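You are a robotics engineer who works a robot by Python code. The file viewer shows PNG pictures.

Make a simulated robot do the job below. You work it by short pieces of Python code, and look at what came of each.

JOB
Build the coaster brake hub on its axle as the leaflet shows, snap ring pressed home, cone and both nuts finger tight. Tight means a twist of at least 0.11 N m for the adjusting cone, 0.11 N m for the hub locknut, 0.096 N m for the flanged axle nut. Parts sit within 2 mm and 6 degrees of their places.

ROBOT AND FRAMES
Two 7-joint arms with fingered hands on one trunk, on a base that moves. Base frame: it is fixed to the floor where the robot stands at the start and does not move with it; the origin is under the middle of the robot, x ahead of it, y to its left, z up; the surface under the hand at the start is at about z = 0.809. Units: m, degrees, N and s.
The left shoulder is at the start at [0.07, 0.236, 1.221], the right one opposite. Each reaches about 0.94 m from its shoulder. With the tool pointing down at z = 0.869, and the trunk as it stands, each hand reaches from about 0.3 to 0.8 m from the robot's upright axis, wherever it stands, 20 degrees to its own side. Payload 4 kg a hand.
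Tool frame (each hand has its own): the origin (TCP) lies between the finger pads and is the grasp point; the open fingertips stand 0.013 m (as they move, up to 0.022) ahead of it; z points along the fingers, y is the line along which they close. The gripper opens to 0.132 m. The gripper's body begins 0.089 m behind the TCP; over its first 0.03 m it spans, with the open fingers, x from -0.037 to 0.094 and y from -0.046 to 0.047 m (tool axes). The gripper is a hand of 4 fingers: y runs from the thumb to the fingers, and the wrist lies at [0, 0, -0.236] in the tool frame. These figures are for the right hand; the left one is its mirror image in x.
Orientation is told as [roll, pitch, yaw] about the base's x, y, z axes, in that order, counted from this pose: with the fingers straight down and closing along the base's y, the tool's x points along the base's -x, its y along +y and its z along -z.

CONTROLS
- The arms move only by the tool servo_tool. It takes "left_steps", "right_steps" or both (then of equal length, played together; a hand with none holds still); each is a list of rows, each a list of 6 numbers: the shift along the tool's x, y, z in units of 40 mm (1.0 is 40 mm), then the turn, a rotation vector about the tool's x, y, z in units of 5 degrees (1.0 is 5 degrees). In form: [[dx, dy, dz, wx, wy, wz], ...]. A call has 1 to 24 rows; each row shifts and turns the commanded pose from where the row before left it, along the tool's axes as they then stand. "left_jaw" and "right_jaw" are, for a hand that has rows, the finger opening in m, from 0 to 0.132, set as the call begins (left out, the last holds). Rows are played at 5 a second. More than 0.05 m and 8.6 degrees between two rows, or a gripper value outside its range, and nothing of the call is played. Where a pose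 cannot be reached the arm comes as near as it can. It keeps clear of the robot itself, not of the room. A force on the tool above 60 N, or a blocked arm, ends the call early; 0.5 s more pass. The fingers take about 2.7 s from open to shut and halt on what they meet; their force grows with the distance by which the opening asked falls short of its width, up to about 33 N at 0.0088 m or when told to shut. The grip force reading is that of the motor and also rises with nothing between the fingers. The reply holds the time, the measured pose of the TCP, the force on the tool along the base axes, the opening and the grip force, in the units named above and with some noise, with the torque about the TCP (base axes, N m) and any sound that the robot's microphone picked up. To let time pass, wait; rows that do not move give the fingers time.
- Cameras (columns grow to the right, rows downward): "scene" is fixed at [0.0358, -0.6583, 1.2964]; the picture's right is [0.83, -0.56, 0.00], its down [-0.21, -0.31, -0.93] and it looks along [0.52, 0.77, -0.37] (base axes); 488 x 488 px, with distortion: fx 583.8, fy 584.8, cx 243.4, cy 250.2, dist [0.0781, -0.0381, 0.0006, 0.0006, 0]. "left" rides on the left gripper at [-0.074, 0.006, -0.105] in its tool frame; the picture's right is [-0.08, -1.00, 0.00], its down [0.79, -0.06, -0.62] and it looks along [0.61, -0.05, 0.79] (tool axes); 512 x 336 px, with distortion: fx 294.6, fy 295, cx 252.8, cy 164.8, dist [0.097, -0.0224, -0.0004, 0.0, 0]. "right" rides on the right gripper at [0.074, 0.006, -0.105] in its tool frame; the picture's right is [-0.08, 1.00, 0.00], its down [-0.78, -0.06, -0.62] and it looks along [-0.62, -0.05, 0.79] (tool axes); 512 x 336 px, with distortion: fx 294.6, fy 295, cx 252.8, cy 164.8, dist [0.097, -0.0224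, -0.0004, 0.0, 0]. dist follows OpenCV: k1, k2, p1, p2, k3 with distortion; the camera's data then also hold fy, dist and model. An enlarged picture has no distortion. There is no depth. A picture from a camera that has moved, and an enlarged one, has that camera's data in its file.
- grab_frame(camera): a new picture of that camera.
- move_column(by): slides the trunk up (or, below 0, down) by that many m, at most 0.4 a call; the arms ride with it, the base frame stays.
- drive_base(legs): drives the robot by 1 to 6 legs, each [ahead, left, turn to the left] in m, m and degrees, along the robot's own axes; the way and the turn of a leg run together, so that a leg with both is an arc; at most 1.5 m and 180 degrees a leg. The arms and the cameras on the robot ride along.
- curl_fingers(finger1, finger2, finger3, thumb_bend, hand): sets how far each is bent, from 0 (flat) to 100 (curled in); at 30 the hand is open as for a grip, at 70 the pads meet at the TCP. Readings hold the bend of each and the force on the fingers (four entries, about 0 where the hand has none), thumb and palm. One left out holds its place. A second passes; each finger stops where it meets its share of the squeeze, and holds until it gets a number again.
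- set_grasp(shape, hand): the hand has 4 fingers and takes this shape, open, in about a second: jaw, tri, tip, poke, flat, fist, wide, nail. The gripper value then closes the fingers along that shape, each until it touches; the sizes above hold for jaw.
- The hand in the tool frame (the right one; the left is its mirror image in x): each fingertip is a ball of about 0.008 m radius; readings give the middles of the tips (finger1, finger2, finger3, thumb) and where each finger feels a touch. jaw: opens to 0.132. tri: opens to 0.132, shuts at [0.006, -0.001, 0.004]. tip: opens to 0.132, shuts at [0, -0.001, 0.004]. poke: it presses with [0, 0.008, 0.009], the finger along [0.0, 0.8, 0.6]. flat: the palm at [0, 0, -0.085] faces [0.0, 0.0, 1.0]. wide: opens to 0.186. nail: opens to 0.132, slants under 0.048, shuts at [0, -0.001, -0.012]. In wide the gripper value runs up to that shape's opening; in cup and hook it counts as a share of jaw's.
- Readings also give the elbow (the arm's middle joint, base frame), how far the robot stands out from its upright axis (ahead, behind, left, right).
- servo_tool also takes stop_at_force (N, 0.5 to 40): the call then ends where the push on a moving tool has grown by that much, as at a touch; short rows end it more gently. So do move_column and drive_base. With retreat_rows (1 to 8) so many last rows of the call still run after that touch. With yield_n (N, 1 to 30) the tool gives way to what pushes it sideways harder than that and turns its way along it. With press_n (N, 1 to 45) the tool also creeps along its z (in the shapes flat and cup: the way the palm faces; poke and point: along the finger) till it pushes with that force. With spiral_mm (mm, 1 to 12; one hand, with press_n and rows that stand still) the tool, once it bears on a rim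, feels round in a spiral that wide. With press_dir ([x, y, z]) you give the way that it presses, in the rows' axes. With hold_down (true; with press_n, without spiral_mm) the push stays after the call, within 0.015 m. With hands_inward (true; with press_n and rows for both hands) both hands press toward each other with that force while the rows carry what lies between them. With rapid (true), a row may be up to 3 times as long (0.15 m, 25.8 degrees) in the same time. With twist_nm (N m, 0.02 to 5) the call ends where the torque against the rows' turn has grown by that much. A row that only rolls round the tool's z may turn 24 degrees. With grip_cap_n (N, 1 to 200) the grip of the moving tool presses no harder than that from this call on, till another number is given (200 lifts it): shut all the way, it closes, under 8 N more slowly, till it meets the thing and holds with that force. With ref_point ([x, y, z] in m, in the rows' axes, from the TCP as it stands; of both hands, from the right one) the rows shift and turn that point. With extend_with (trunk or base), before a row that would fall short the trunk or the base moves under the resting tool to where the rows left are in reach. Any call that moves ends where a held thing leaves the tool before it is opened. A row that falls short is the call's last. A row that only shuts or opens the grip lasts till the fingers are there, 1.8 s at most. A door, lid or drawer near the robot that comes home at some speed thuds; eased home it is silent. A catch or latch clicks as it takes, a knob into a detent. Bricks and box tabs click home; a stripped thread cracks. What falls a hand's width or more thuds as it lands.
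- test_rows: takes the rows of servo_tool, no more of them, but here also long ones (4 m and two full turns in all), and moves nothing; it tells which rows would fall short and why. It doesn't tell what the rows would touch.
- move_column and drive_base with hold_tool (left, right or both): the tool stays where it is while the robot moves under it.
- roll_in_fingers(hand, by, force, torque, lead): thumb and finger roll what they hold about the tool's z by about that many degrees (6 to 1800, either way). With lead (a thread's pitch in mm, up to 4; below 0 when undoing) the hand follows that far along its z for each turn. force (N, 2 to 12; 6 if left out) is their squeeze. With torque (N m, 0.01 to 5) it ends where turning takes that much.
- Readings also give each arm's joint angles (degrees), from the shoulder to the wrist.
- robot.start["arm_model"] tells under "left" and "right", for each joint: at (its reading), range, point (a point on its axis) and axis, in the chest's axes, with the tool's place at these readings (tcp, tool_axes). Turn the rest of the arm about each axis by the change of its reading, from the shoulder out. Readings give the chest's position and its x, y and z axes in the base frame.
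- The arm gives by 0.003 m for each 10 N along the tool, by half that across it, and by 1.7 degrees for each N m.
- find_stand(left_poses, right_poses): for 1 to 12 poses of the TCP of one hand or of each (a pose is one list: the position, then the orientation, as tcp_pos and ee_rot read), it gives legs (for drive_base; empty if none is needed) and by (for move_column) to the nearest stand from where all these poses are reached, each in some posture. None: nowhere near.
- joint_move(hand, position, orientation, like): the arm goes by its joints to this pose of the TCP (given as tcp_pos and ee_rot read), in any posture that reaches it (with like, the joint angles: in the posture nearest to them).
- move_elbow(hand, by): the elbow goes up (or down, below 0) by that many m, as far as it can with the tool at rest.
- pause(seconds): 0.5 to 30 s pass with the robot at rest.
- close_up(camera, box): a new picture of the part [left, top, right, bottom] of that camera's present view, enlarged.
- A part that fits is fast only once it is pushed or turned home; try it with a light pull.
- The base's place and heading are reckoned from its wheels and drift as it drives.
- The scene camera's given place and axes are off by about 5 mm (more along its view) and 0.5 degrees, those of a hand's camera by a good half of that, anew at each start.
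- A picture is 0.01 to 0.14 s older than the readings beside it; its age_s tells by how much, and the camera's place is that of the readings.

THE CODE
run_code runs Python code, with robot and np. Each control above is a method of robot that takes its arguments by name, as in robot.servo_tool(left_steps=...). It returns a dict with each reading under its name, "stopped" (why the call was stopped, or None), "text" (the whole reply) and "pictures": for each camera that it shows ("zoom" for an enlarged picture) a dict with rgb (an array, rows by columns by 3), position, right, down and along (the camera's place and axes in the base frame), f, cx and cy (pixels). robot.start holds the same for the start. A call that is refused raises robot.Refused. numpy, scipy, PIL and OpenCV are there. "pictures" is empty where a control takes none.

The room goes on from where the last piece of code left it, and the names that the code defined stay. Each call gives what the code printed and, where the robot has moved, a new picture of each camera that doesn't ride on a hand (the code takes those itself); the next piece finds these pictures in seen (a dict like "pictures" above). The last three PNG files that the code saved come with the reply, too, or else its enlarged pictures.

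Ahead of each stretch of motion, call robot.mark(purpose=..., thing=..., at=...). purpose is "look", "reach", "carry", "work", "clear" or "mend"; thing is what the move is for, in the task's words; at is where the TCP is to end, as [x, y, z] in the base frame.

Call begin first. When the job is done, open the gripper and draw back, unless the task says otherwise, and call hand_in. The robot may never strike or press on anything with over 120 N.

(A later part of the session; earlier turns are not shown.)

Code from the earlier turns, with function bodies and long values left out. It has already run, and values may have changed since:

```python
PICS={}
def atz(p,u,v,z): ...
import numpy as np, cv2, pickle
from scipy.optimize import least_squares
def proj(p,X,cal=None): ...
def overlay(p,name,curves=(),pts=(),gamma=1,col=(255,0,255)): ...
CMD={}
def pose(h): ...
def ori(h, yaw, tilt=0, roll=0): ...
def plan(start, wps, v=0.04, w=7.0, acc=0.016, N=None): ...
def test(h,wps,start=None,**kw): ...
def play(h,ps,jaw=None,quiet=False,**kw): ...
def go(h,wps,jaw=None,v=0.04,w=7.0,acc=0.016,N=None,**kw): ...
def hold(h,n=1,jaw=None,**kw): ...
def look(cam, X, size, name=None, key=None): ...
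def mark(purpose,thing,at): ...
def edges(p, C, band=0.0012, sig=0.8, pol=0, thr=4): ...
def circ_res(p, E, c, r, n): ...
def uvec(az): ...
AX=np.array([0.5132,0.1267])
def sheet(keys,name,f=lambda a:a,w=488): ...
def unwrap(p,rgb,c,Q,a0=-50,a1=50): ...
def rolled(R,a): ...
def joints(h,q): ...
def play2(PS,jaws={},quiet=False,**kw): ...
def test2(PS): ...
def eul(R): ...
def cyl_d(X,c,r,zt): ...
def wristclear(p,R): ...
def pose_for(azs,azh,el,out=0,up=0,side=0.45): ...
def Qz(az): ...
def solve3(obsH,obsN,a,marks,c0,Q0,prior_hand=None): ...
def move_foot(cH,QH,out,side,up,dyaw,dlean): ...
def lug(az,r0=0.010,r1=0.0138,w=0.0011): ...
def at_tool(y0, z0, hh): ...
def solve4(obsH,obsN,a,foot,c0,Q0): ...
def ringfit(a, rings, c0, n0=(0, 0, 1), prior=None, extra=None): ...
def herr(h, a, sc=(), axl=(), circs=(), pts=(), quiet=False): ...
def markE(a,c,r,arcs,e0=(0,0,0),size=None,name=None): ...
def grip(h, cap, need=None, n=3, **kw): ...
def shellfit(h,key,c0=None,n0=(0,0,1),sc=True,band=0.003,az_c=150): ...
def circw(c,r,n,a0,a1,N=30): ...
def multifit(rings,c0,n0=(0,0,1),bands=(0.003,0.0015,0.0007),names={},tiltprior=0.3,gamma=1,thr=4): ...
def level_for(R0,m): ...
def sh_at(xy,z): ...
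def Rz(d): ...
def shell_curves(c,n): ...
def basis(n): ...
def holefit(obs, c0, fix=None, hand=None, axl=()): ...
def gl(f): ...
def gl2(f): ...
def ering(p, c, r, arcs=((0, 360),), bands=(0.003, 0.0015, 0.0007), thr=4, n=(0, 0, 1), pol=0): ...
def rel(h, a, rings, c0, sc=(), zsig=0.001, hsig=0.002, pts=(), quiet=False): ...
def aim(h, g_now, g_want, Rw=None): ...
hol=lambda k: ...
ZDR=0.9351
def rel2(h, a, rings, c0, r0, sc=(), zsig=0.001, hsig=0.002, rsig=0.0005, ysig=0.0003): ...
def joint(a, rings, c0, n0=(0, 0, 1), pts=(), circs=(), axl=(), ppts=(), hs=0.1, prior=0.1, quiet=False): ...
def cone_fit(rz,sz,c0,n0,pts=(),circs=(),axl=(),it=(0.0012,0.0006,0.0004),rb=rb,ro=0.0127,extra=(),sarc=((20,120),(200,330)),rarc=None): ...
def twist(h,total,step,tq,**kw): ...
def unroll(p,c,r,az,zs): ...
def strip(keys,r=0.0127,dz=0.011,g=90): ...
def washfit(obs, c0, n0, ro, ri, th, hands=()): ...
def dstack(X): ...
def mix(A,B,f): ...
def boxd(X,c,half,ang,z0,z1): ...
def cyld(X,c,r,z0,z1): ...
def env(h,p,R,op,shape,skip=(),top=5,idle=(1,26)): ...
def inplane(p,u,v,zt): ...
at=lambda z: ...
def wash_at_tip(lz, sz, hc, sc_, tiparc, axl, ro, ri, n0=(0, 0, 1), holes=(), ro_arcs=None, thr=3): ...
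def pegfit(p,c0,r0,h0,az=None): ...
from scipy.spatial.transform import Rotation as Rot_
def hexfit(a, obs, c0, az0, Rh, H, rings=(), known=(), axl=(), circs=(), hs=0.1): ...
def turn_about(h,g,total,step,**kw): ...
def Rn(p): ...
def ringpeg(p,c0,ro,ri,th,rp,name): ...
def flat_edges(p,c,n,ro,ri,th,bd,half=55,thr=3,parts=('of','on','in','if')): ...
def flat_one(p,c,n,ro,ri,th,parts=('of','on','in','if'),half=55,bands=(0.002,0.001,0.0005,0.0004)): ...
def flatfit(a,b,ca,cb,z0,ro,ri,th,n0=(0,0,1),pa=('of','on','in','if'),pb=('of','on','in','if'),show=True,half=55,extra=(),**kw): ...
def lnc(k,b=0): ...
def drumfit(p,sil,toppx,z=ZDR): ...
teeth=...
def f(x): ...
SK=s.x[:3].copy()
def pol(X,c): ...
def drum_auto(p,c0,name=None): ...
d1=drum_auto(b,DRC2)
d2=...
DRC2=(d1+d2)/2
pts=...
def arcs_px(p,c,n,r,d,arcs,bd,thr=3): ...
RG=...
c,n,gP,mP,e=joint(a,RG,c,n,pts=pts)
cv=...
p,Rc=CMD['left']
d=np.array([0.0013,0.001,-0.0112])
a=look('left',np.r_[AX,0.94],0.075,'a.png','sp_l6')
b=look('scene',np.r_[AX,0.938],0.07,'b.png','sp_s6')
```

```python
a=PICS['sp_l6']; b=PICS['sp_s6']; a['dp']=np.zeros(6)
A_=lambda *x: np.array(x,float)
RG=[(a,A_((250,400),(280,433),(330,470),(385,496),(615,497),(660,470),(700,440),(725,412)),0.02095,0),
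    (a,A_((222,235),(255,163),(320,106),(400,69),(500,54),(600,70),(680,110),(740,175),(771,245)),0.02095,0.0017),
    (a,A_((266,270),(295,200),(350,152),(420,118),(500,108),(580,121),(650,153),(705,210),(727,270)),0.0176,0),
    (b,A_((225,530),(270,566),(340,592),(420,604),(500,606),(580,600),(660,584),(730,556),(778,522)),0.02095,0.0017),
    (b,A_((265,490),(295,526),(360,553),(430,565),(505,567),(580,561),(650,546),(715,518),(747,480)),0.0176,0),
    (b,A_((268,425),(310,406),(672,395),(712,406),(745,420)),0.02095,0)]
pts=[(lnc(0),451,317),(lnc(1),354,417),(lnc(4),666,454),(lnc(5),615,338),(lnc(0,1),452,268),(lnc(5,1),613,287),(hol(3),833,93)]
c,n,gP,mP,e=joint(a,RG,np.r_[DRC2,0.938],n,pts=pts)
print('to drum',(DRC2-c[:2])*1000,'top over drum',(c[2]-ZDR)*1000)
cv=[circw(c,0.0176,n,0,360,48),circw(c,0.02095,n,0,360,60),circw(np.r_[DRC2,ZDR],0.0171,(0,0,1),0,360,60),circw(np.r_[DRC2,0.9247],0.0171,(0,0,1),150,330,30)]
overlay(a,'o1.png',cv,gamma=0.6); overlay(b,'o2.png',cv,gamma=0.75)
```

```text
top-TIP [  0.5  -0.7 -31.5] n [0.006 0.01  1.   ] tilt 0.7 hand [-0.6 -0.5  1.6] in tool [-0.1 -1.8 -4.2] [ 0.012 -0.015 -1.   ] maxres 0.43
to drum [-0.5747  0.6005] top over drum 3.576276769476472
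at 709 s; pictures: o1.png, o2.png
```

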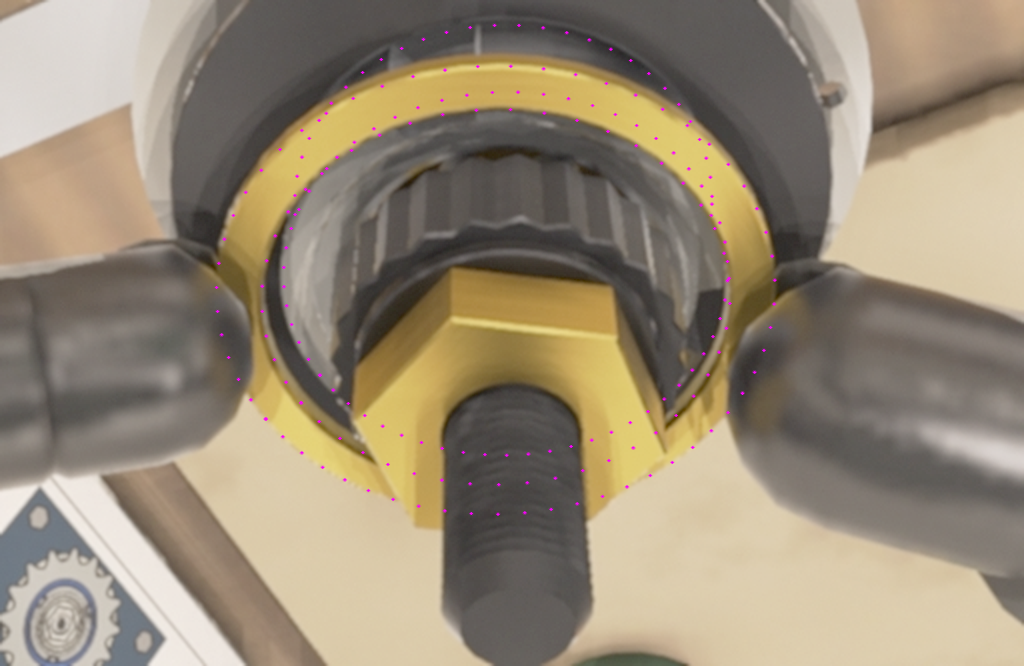

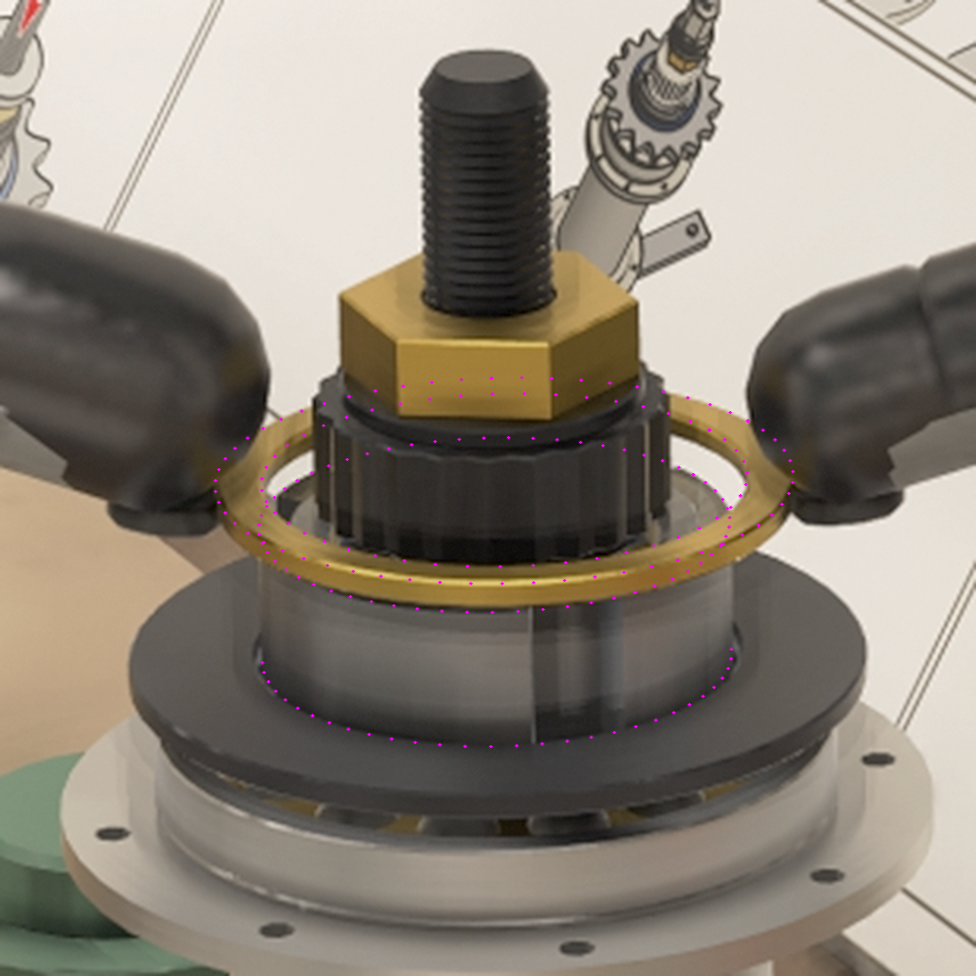

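```python
p,Rc=CMD['left']; d=np.array([-0.00045,0.00045,-0.0014])
r=play('left',[(p+d*[1,1,0.5],Rc),(p+d,Rc)])
a=look('left',np.r_[AX,0.94],0.075,'a.png','sp_l7')
b=look('scene',np.r_[AX,0.938],0.07,'b.png','sp_s7')
```

```text
t=709.7 left pos [0.5153, 0.1254, 0.932] rot [-0.8, 0.0, -123.8] F [0.2, -0.3, -0.2] M [-0.01, 0.01, 0.0] open 0.0331 grip 4.7 ff [0.1, 4.7, 0.0, 0.1, 8.7, 0.0] stopped None
   tips [[-0.0225, 0.0885, -0.0009], [-0.0004, 0.0228, -0.0113], [0.0227, 0.0807, 0.0008], [-0.0006, -0.0293, -0.0123]] bend [14.0, 66.0, 23.0, 45.0] q [114.6, 24.6, -119.7, 104.3, -66.8, 17.4, 133.4]
   meas-cmd mm [ 0.4 -0.8 -2.3] deg [0.45 0.66 0.2 ]
    ["left joints allow a turn about the tool's z of: [310.0, -40.0]"]
at 710 s; pictures: scene, a.png, b.png
```

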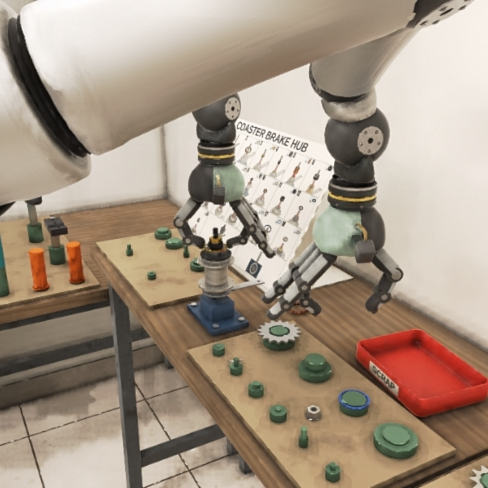

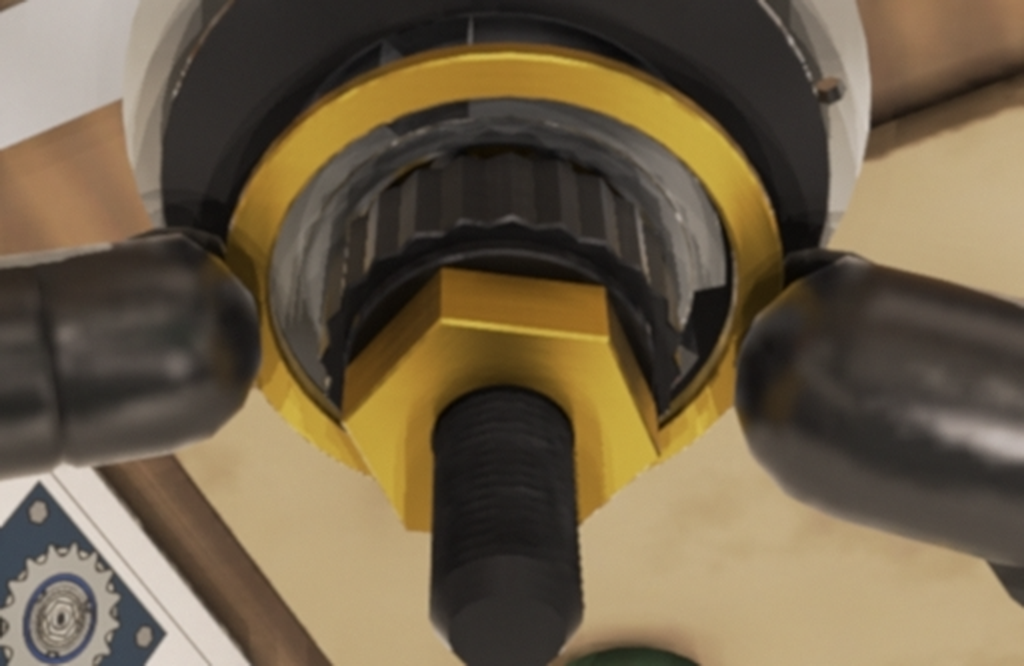

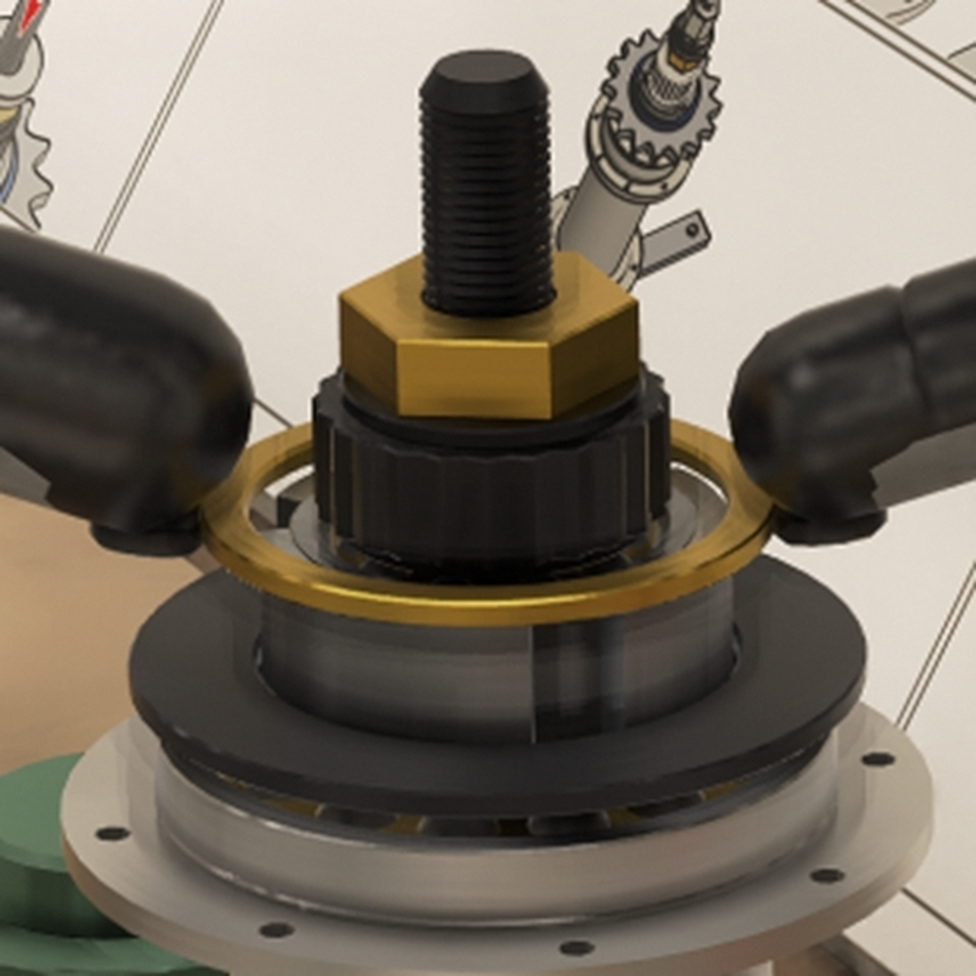

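```python
p,Rc=CMD['left']; d=np.array([0.00016,-0.00006,0])
r=play('left',[(p+d+[0,0,-z],Rc) for z in (0.0004,0.001,0.0018,0.0028,0.004,0.005)],stop_at_force=1.8)
a=look('left',np.r_[AX,0.937],0.075,'a.png','sp_l8')
b=look('scene',np.r_[AX,0.938],0.07,'b.png','sp_s8')
```

```text
t=711.2 left pos [0.5152, 0.1245, 0.9277] rot [-0.8, 0.0, -123.8] F [0.9, -0.4, 0.2] M [0.01, 0.0, 0.01] open 0.0331 grip 5.1 ff [0.0, 4.7, 0.0, 0.1, 8.8, 0.0] stopped None
   tips [[-0.0225, 0.0885, -0.0009], [-0.0004, 0.0228, -0.0113], [0.0227, 0.0807, 0.0008], [-0.0006, -0.0293, -0.0123]] bend [14.0, 66.0, 23.0, 45.0] q [114.0, 24.6, -119.9, 104.2, -66.5, 16.9, 133.3]
   meas-cmd mm [ 0.2 -1.6 -1.6] deg [0.45 0.66 0.2 ]
    ["left joints allow a turn about the tool's z of: [310.0, -40.0]"]
at 711 s; pictures: scene, a.png, b.png
```

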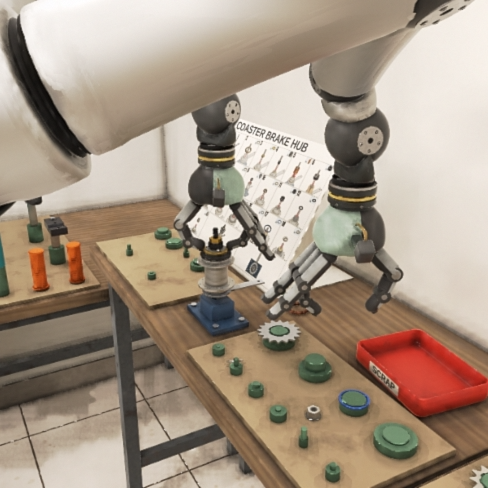

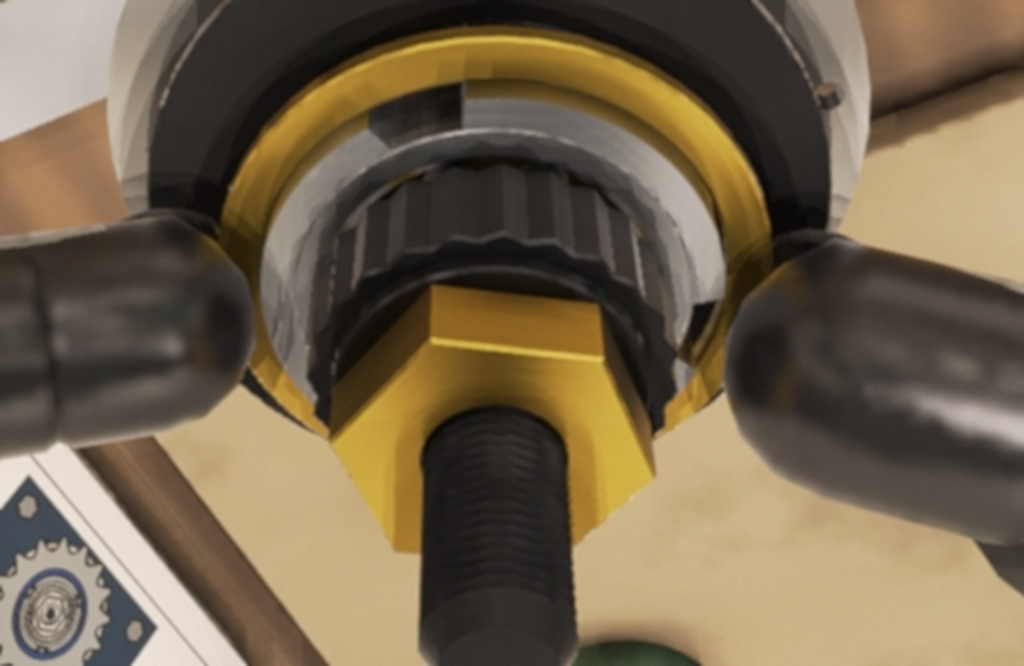

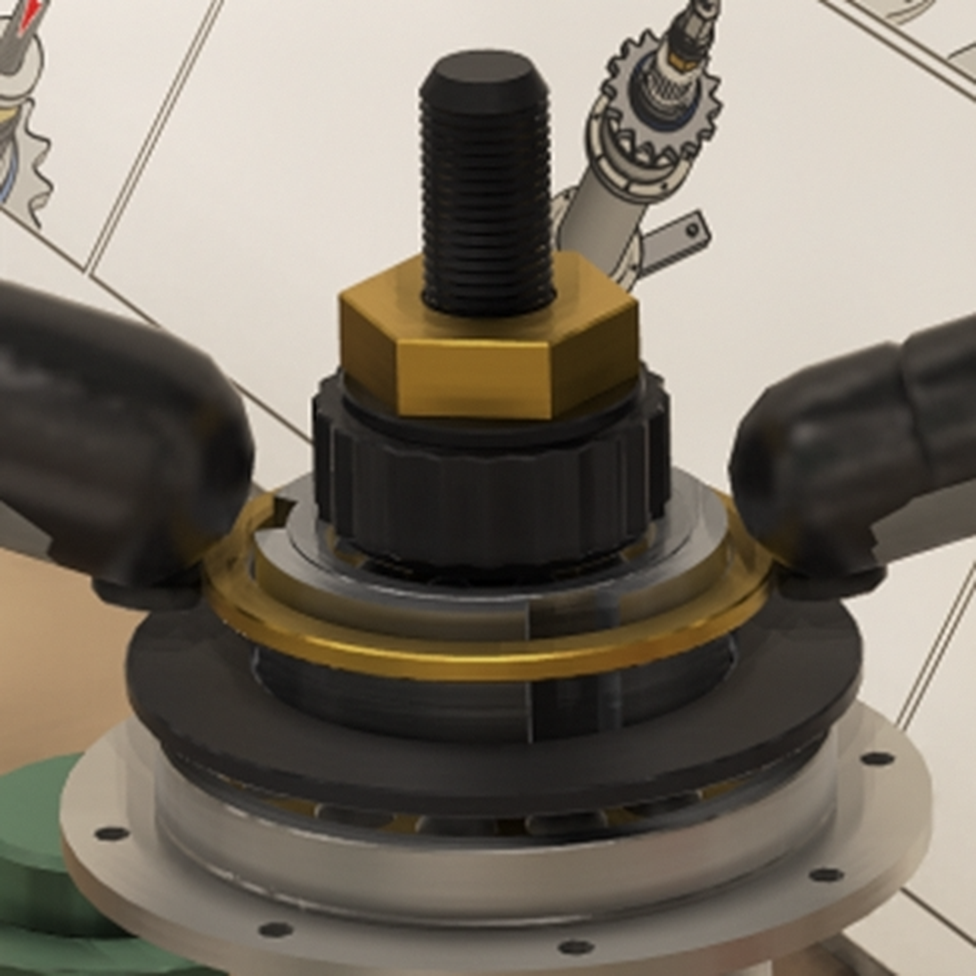

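```python
p,Rc=CMD['left']
r=play('left',[(p+[0,0,-z],Rc) for z in (0.0012,0.0024,0.0032)],stop_at_force=2.5)
mark('clear','spacer ring',[0.47,0.37,1.0])
r=hold('left',3,jaw=0.045)
b=look('scene',np.r_[AX,0.934],0.07,'b.png','sp_s9')
```

```text
t=712.0 left pos [0.5159, 0.1255, 0.9232] rot [-0.8, 0.0, -123.8] F [0.0, -0.3, -0.9] M [0.0, 0.01, 0.02] open 0.0331 grip 5.2 ff [0.0, 4.6, 0.0, 0.1, 8.8, 0.0] stopped None
   tips [[-0.0225, 0.0885, -0.0009], [-0.0004, 0.0228, -0.0113], [0.0227, 0.0807, 0.0008], [-0.0006, -0.0293, -0.0123]] bend [14.0, 66.0, 23.0, 45.0] q [113.6, 24.5, -119.9, 104.1, -66.4, 16.5, 133.3]
   meas-cmd mm [ 0.9 -0.6 -2.9] deg [0.45 0.66 0.2 ]
    ["left joints allow a turn about the tool's z of: [310.0, -40.0]"]
t=713.9 left pos [0.5159, 0.1255, 0.9234] rot [-0.8, 0.0, -123.8] F [-0.4, 0.6, -1.0] M [-0.04, -0.01, -0.01] open 0.0425 grip 0.0 ff [0.0, 0.0, 0.0, 0.0, 0.1, 0.1] stopped None
   tips [[-0.0234, 0.1014, -0.0123], [-0.0001, 0.0304, -0.0106], [0.0235, 0.1021, -0.0125], [-0.0005, -0.0324, -0.0123]] bend [0.0, 60.0, 1.0, 42.0] q [113.7, 24.5, -119.9, 104.1, -66.4, 16.6, 133.3]
   meas-cmd mm [ 0.9 -0.6 -2.7] deg [0.45 0.66 0.2 ]
    ["left joints allow a turn about the tool's z of: [310.0, -40.0]"]
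at 714 s; pictures: scene, b.png
```

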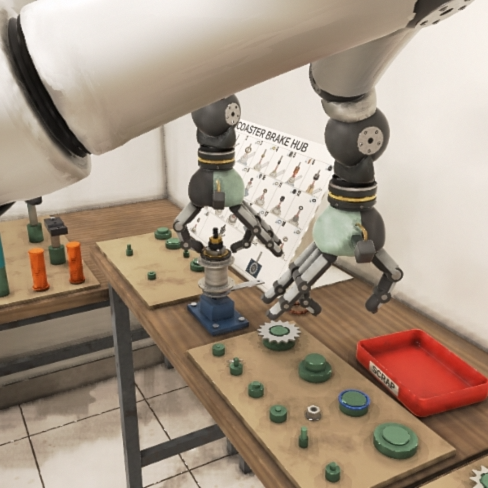

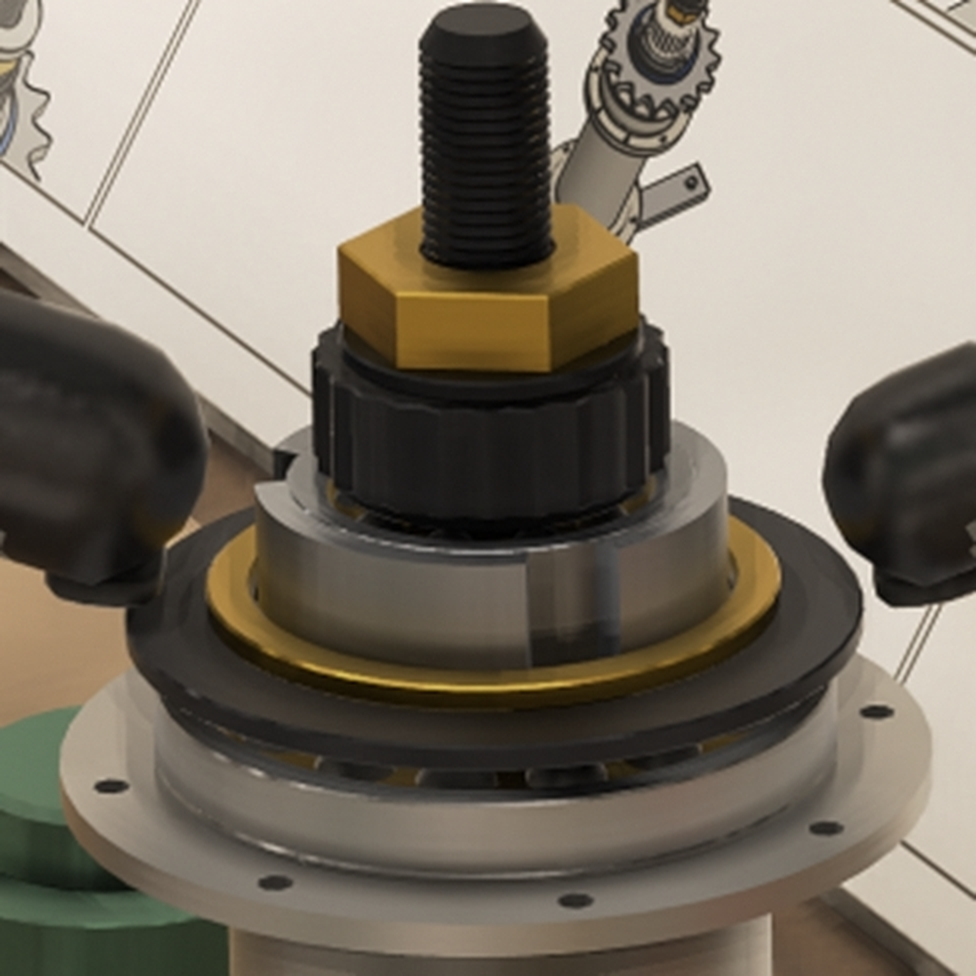

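```python
p,Rc=CMD['left']
W=[(p+[0,0,0.075],Rc,0.015),(np.r_[0.50,0.335,1.0],ori('left',100))]
print(test('left',W)['text'][:30])
ps=plan(CMD['left'],W); print(len(ps),sorted((env('left',q,Rq,0.045,'nail',top=1,idle=(1,))[0],i) for i,(q,Rq) in enumerate(ps))[:4])
r=go('left',W)
Rsk=ori('right',62)
mark('reach','sprocket',np.r_[SK[:2],0.834])
W=[(np.r_[SK[0],SK[1]-0.01,0.895],Rsk,0.03),(np.r_[SK[:2],0.858],Rsk)]
r=go('right',W,jaw=0.078,v=0.03)
a=look('right',SK,0.14,'a.png','sk_r1')
b=look('scene',SK+[0,0,0.01],0.14,'b.png','sk_s1')
c=look('left',np.r_[AX,0.934],0.09,'c.png','hub_l0')
```

```text
every row is in reach
left fingertips at the last pose, as now bent (base frame): [[0.396, 0.339, 1.012], [0.471, 0.329, 1.01], [0.404, 0.293, 1.011], [0.532, 0.34, 1.011]]
every row is in reach
left fin
25 [((8.0, 'cone', 'th'), 0), ((16.5, 'axle', 'th'), 1), ((30.3, 'axle', 'th'), 2), ((34.6, 'axle', 'idle1'), 13)]
t=720.4 left pos [0.5002, 0.3343, 0.9996] rot [0.4, -0.4, 100.5] F [-0.1, 0.2, -0.3] M [-0.02, -0.03, -0.02] open 0.0425 grip 0.0 ff [0.0, 0.0, 0.0, 0.1, 0.1, 0.0] stopped None
   tips [[-0.0228, 0.1001, -0.0097], [-0.0001, 0.0304, -0.0106], [0.0235, 0.1021, -0.0125], [-0.0005, -0.0324, -0.0123]] bend [2.0, 60.0, 1.0, 42.0] q [135.8, 48.2, -137.9, 108.7, -71.0, 23.7, -27.6]
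   meas-cmd mm [ 0.2 -0.7 -0.4] deg [0.32 0.46 0.5 ]
    ["left joints allow a turn about the tool's z of: [140.0, -200.0]"]
t=722.5 right pos [0.5449, -0.0118, 0.8572] rot [0.1, -0.1, 62.4] F [-0.2, -0.4, 0.4] M [0.02, -0.03, -0.01] open 0.0784 grip 0.1 ff [0.1, 0.0, 0.0, 0.1, 0.1, 0.0] stopped None
   tips [[0.0225, 0.1008, -0.0098], [0.0, 0.0477, 0.005], [-0.0228, 0.1011, -0.0107], [0.0001, -0.0491, 0.0037]] bend [2.0, 46.0, 2.0, 47.0] q [103.2, 5.8, -119.7, 85.3, -62.4, 15.2, 17.5]
   meas-cmd mm [ 1.   0.5 -0.8] deg [0.14 0.04 0.4 ]
    ["right joints allow a turn about the tool's z of: [160.0, -200.0]"]
at 722 s; pictures: scene, a.png, b.png, c.png
```

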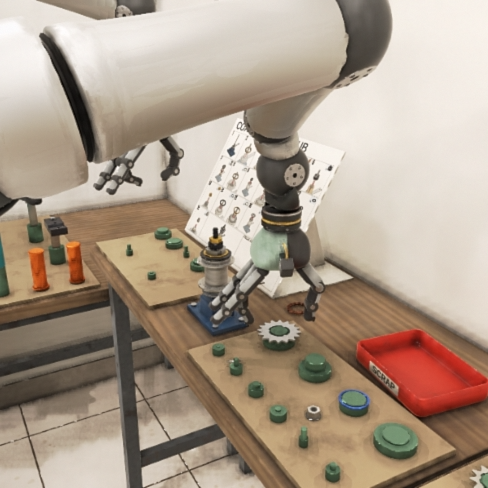

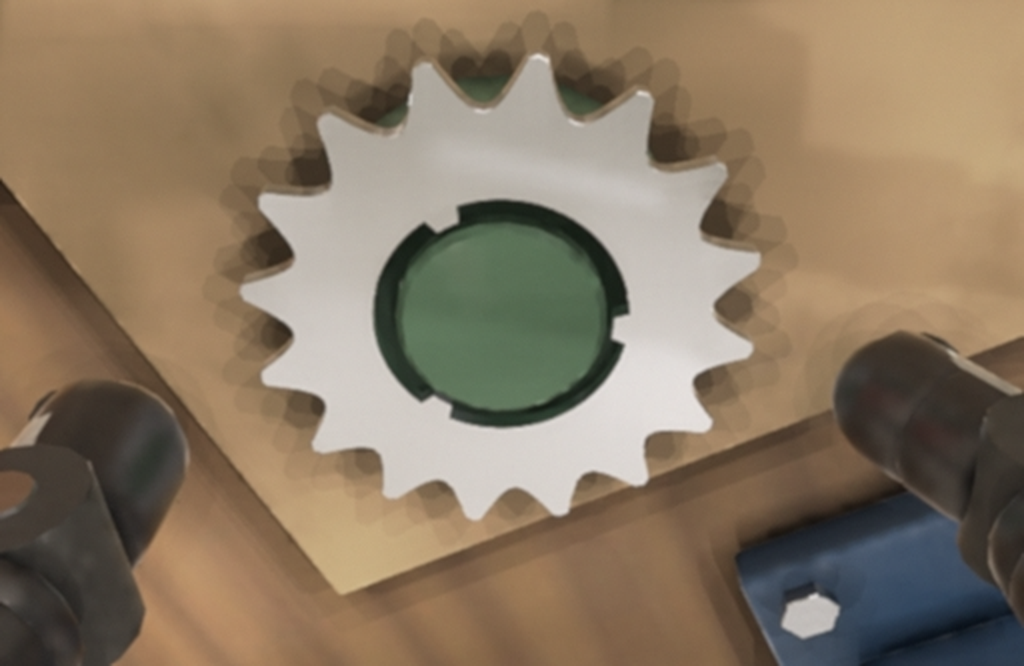

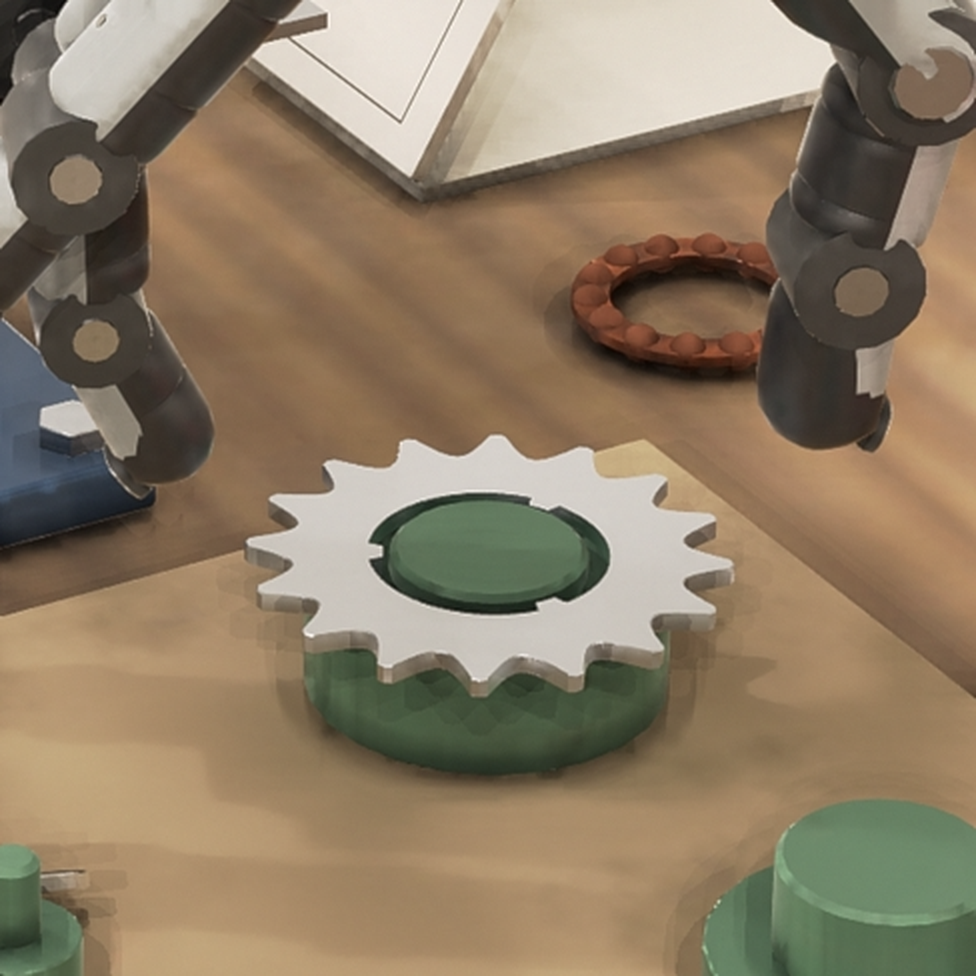

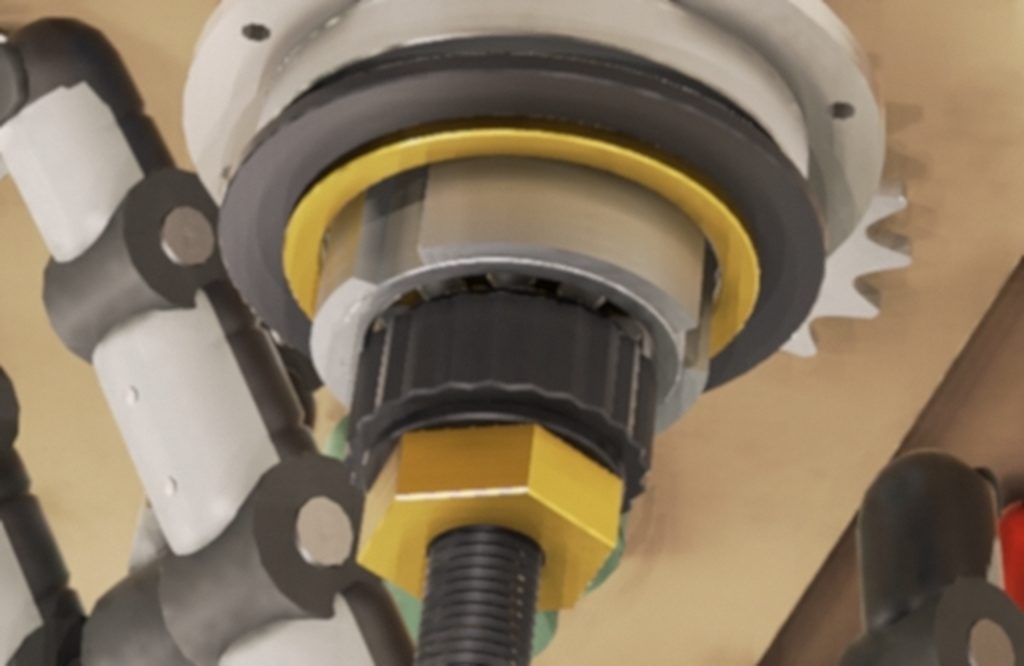

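```python
def sprfit(a,obs,c0,az0,known=(),hs=0.1,Rt_=0.0348,rings=(),quiet=False):
    # obs=(pic,tooth index,u,v) tips of the top face; tooth k lies at az0+22.5k
    hp=[p for p in [a]+[o[0] for o in obs] if p['cam']==a['cam']]
    def un(x): return np.array(c0)+x[:3]/1000, Rot_.from_rotvec(np.radians([x[3],x[4],0])).as_matrix(), az0+x[5]
    def f(x):
        for p in hp: p['dp']=np.r_[0,0,0,x[6:9]/1000]
        c,M,az=un(x); r=[]
        for p,k,u,v in obs:
            t=np.radians(az+22.5*k); X=c+M@np.array([np.cos(t),np.sin(t),0])*(Rt_+x[9]/1000)
            r.append((proj(p,X)-[u,v])*np.linalg.norm(X-p['position'])/(p['f']*p['scale'])*1000)
        for p,E,rr,d in rings: r.append(circ_res(p,np.array(E,float),c-M[:,2]*d,rr,M[:,2])*1000*np.sqrt(min(1,8/len(E))))
        for X,u,v in known: r.append((proj(a,X)-[u,v])*np.linalg.norm(X-a['position'])/(a['f']*a['scale'])*1000*0.8)
        r+=[x[6:9]*hs,x[9:]*2.0]; return np.concatenate(r)
    s=least_squares(f,np.zeros(10),loss='soft_l1',f_scale=0.2); f(s.x); c,M,az=un(s.x); e=s.x[6:9]/1000; q,Rt=a['tcp']; n=M[:,2]
    g=Rt.T@(c-q-e); m=Rt.T@n
    if not quiet: print('c',c.round(4),'n',n.round(3),'tilt %.1f az %.2f'%(np.degrees(np.arccos(n[2])),az),'hand',s.x[6:9].round(1),'in tool',(g*1000).round(1),m.round(3),'R',s.x[9:].round(2),'max',np.abs(s.fun).max().round(2))
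    return c,n,g,m,az
a=PICS['sk_r1']; b=PICS['sk_s1']; p0=PICS['sk_s0']
hp_={8:(540,57),9:(424,65),10:(324,117),11:(261,198),12:(241,291),13:(263,380),14:(314,448),15:(389,496),0:(473,519),1:(561,515),2:(640,484),3:(709,426),4:(752,349),5:(759,259),6:(724,168),7:(646,94)}
obs=[(a,k,*u) for k,u in hp_.items()]+[(p0,-k,*u) for k,u in enumerate(teeth)]
c,n,g,m,azT=sprfit(a,obs,SK,50.7)
SK=c
for nm,us in (('l265',((438,233),(459,224),(425,222),(457,205))),('l144',((616,317),(612,341),(630,315),(625,346))),('l24',((434,395),(453,404),(422,402),(449,419)))):
    print(nm,[pol(atz(a,*u,c[2]),c) for u in us])
print('tips in picture',[inplane(a,*u,z)*1000 for u,z in (((189,455),0.0037),((834,395),0.005))])
```

```text
c [ 0.544  -0.0123  0.8308] n [-0.007 -0.008  1.   ] tilt 0.6 az 50.61 hand [-0.6  1.7  0. ] in tool [ 2.1 -0.7 26.4] [ 0.008  0.004 -1.   ] R [-0.06] max 0.46
l265 [(15.1, 270.5), (15.0, 259.1), (17.2, 272.3), (17.4, 256.6)]
l144 [(15.5, 150.3), (15.4, 136.4), (17.3, 151.0), (17.4, 135.1)]
l24 [(15.3, 19.0), (15.2, 30.5), (17.4, 16.9), (17.8, 32.5)]
tips in picture [array([ -0.906 , -39.1914,   3.7   ]), array([ 1.0722, 38.9543,  5.    ])]
at 722 s; pictures: none, as the robot has not moved
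```

```python
p,Rc=CMD['right']; Rt=pose('right')[1]
d=Rt@(g-np.array([0,0.0002,-0.0006])); print(d*1000)
r=play('right',[(p+np.r_[d[:2]*min(1,f*1.8),d[2]*f],Rc) for f in (0.15,0.4,0.68,0.88,1)],jaw=0.074)
a=look('right',SK,0.14,'a.png','sk_r2')
b=look('scene',SK+[0,0,0.003],0.14,'b.png','sk_s2')
```

```text
[ -0.1485  -2.2149 -27.0006]
t=723.8 right pos [0.5457, -0.013, 0.8305] rot [0.1, -0.1, 62.4] F [0.2, -0.5, 0.3] M [0.02, 0.01, 0.0] open 0.0745 grip 0.2 ff [0.0, 0.1, 0.0, 0.0, 0.0, 0.1] stopped None
   tips [[0.023, 0.1033, -0.0116], [0.0003, 0.0441, 0.0044], [-0.0229, 0.1028, -0.0128], [0.0001, -0.0462, 0.0033]] bend [1.0, 48.0, 1.0, 48.0] q [101.0, 5.1, -122.2, 84.0, -59.7, 13.9, 17.2]
   meas-cmd mm [ 1.9  1.5 -0.5] deg [0.14 0.04 0.4 ]
    ["right joints allow a turn about the tool's z of: [160.0, -200.0]"]
at 724 s; pictures: scene, a.png, b.png
```

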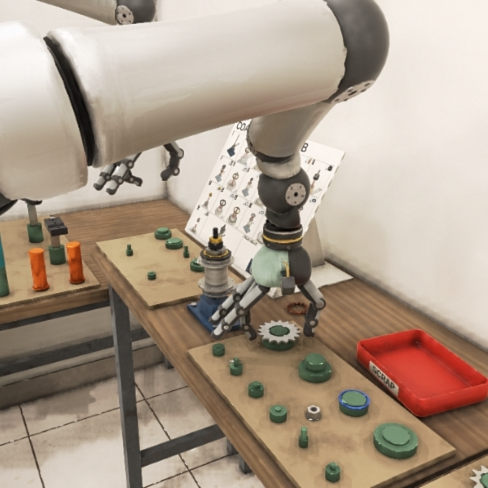

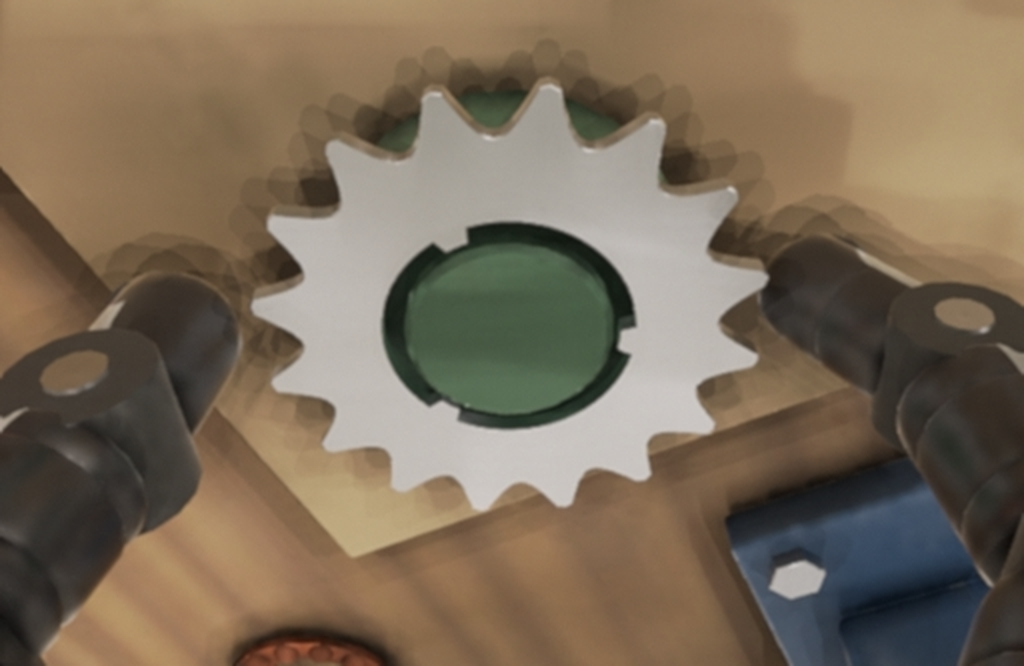

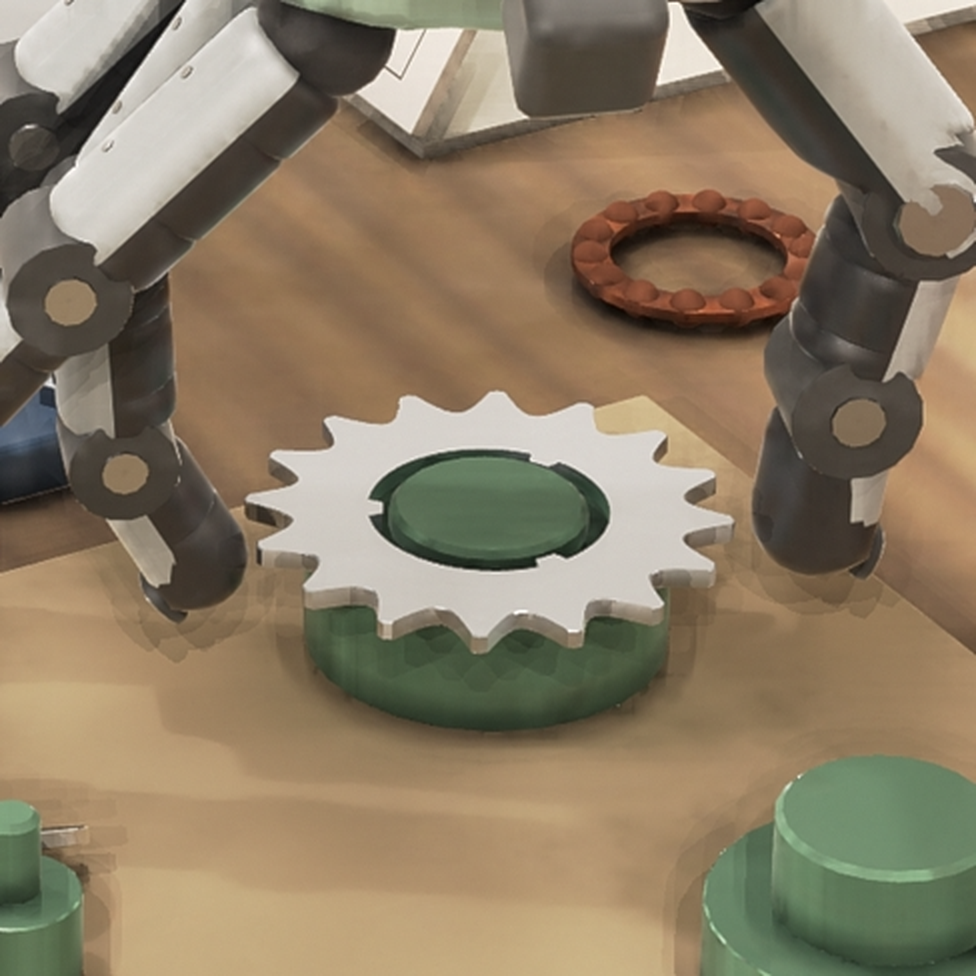

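```python
a=PICS['sk_r2']
hp_={8:(549,84),9:(432,92),10:(332,142),11:(270,218),12:(251,305),13:(273,386),14:(324,447),15:(397,490),0:(481,510),1:(566,506),2:(645,478),3:(712,428),4:(757,358),5:(767,278),6:(734,191),7:(656,121)}
obs=[(a,k,*u) for k,u in hp_.items()]+[(p0,-k,*u) for k,u in enumerate(teeth)]
c,n,g,m,azT=sprfit(a,obs,SK,50.6)
if abs(g[0])<0.0015 and abs(g[1])<0.002 and abs(g[2]+0.0003)<0.0013:
    print(grip('right',7,n=2))
    a=look('right',SK,0.14,'a.png','sk_r3')
    b=look('scene',SK+[0,0,0.003],0.12,'b.png','sk_s3')
```

```text
c [ 0.5442 -0.012   0.8306] n [-0.005 -0.01   1.   ] tilt 0.6 az 50.69 hand [-0.2  0.6 -0.5] in tool [ 0.2  1.3 -0.6] [ 0.009  0.002 -1.   ] R [-0.06] max 0.52
t=725.3 right pos [0.5462, -0.016, 0.8318] rot [0.2, -0.2, 62.4] F [-1.1, 0.6, 2.6] M [0.07, 0.08, 0.04] open 0.0634 grip 7.0 ff [0.0, 6.9, 0.0, 0.1, 5.7, 0.0] stopped None
   tips [[0.0237, 0.0896, -0.0025], [0.0005, 0.0391, -0.0002], [-0.0231, 0.0897, -0.0018], [0.0002, -0.0411, -0.001]] bend [14.0, 53.0, 14.0, 42.0] q [101.0, 5.1, -122.1, 84.0, -59.7, 14.0, 17.2]
   meas-cmd mm [ 2.4 -1.5  0.8] deg [0.27 0.08 0.4 ]
    ["right joints allow a turn about the tool's z of: [160.0, -200.0]"]
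touch [None, [0.0, 0.0345, 0.0017], None, [-0.0002, -0.0338, 0.0002]]
True
at 725 s; pictures: scene, a.png, b.png
```

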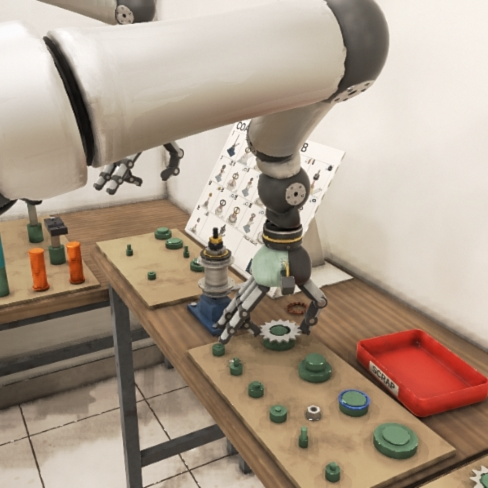

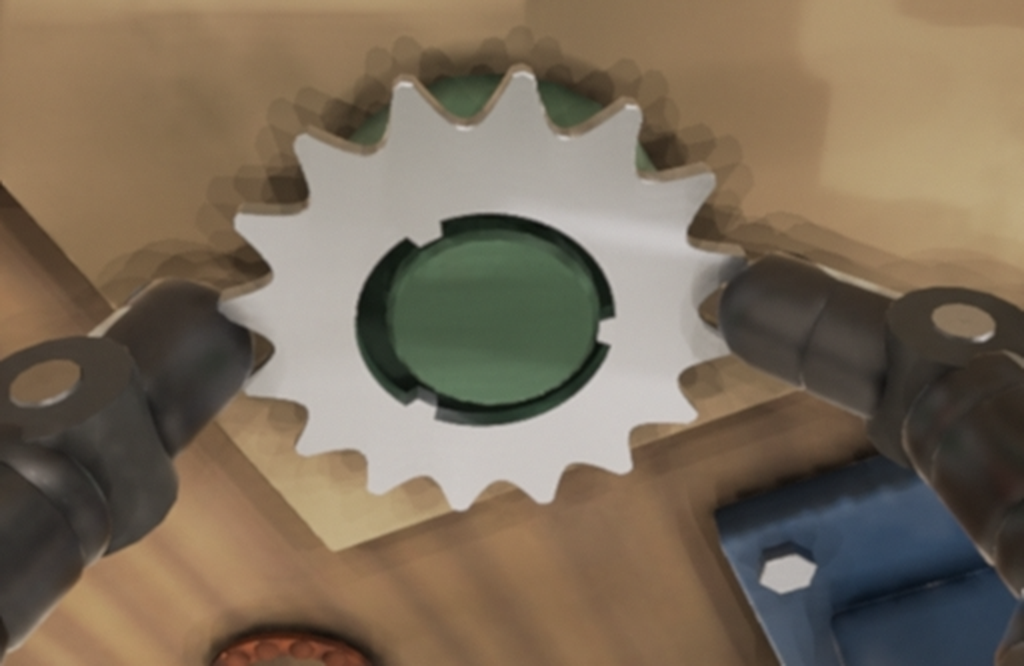

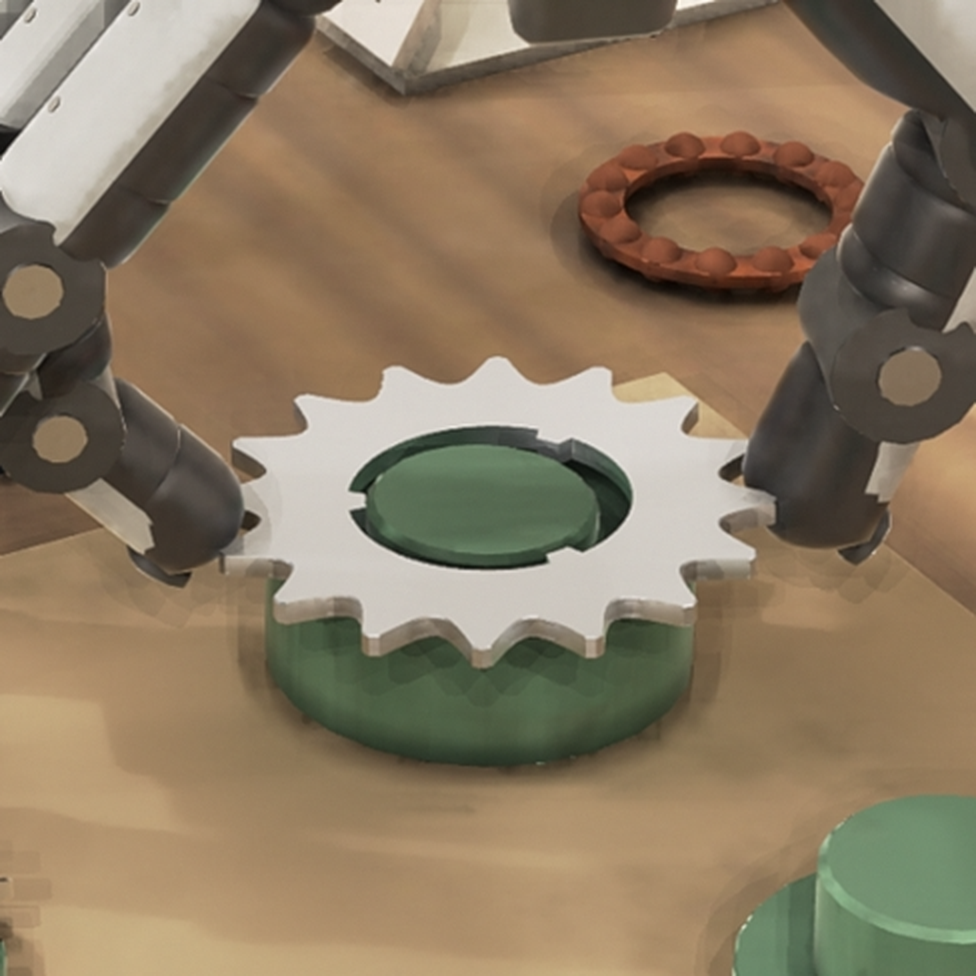

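```python
mark('carry','sprocket',np.r_[AX,0.929])
p,Rc=CMD['right']
r=play('right',[(p+[0,0,z],Rc) for z in (0.002,0.005,0.009,0.014,0.02)]); print(r.get('right_touch'))
X=pose('right')[0]
a=look('right',X,0.14,'a.png','sk_r4')
b=look('scene',X,0.12,'b.png','sk_s4')
```

```text
t=726.7 right pos [0.544, -0.0129, 0.8492] rot [0.1, -0.2, 62.4] F [0.0, 0.0, -0.4] M [0.0, -0.02, 0.02] open 0.0616 grip 6.6 ff [0.1, 6.4, 0.0, 0.0, 5.6, 0.1] stopped None
   tips [[0.0233, 0.0792, 0.0032], [0.0, 0.0351, -0.0019], [-0.0232, 0.0796, 0.0034], [-0.0002, -0.0391, -0.0023]] bend [26.0, 54.0, 26.0, 42.0] q [102.9, 5.8, -120.8, 85.5, -61.1, 14.8, 17.8]
   meas-cmd mm [ 0.2  1.6 -1.8] deg [ 0.22 -0.    0.4 ]
    ["right joints allow a turn about the tool's z of: [160.0, -200.0]"]
[None, [-0.0001, 0.035, 0.007], None, [-0.0008, -0.0325, -0.0003]]
at 727 s; pictures: scene, a.png, b.png
```

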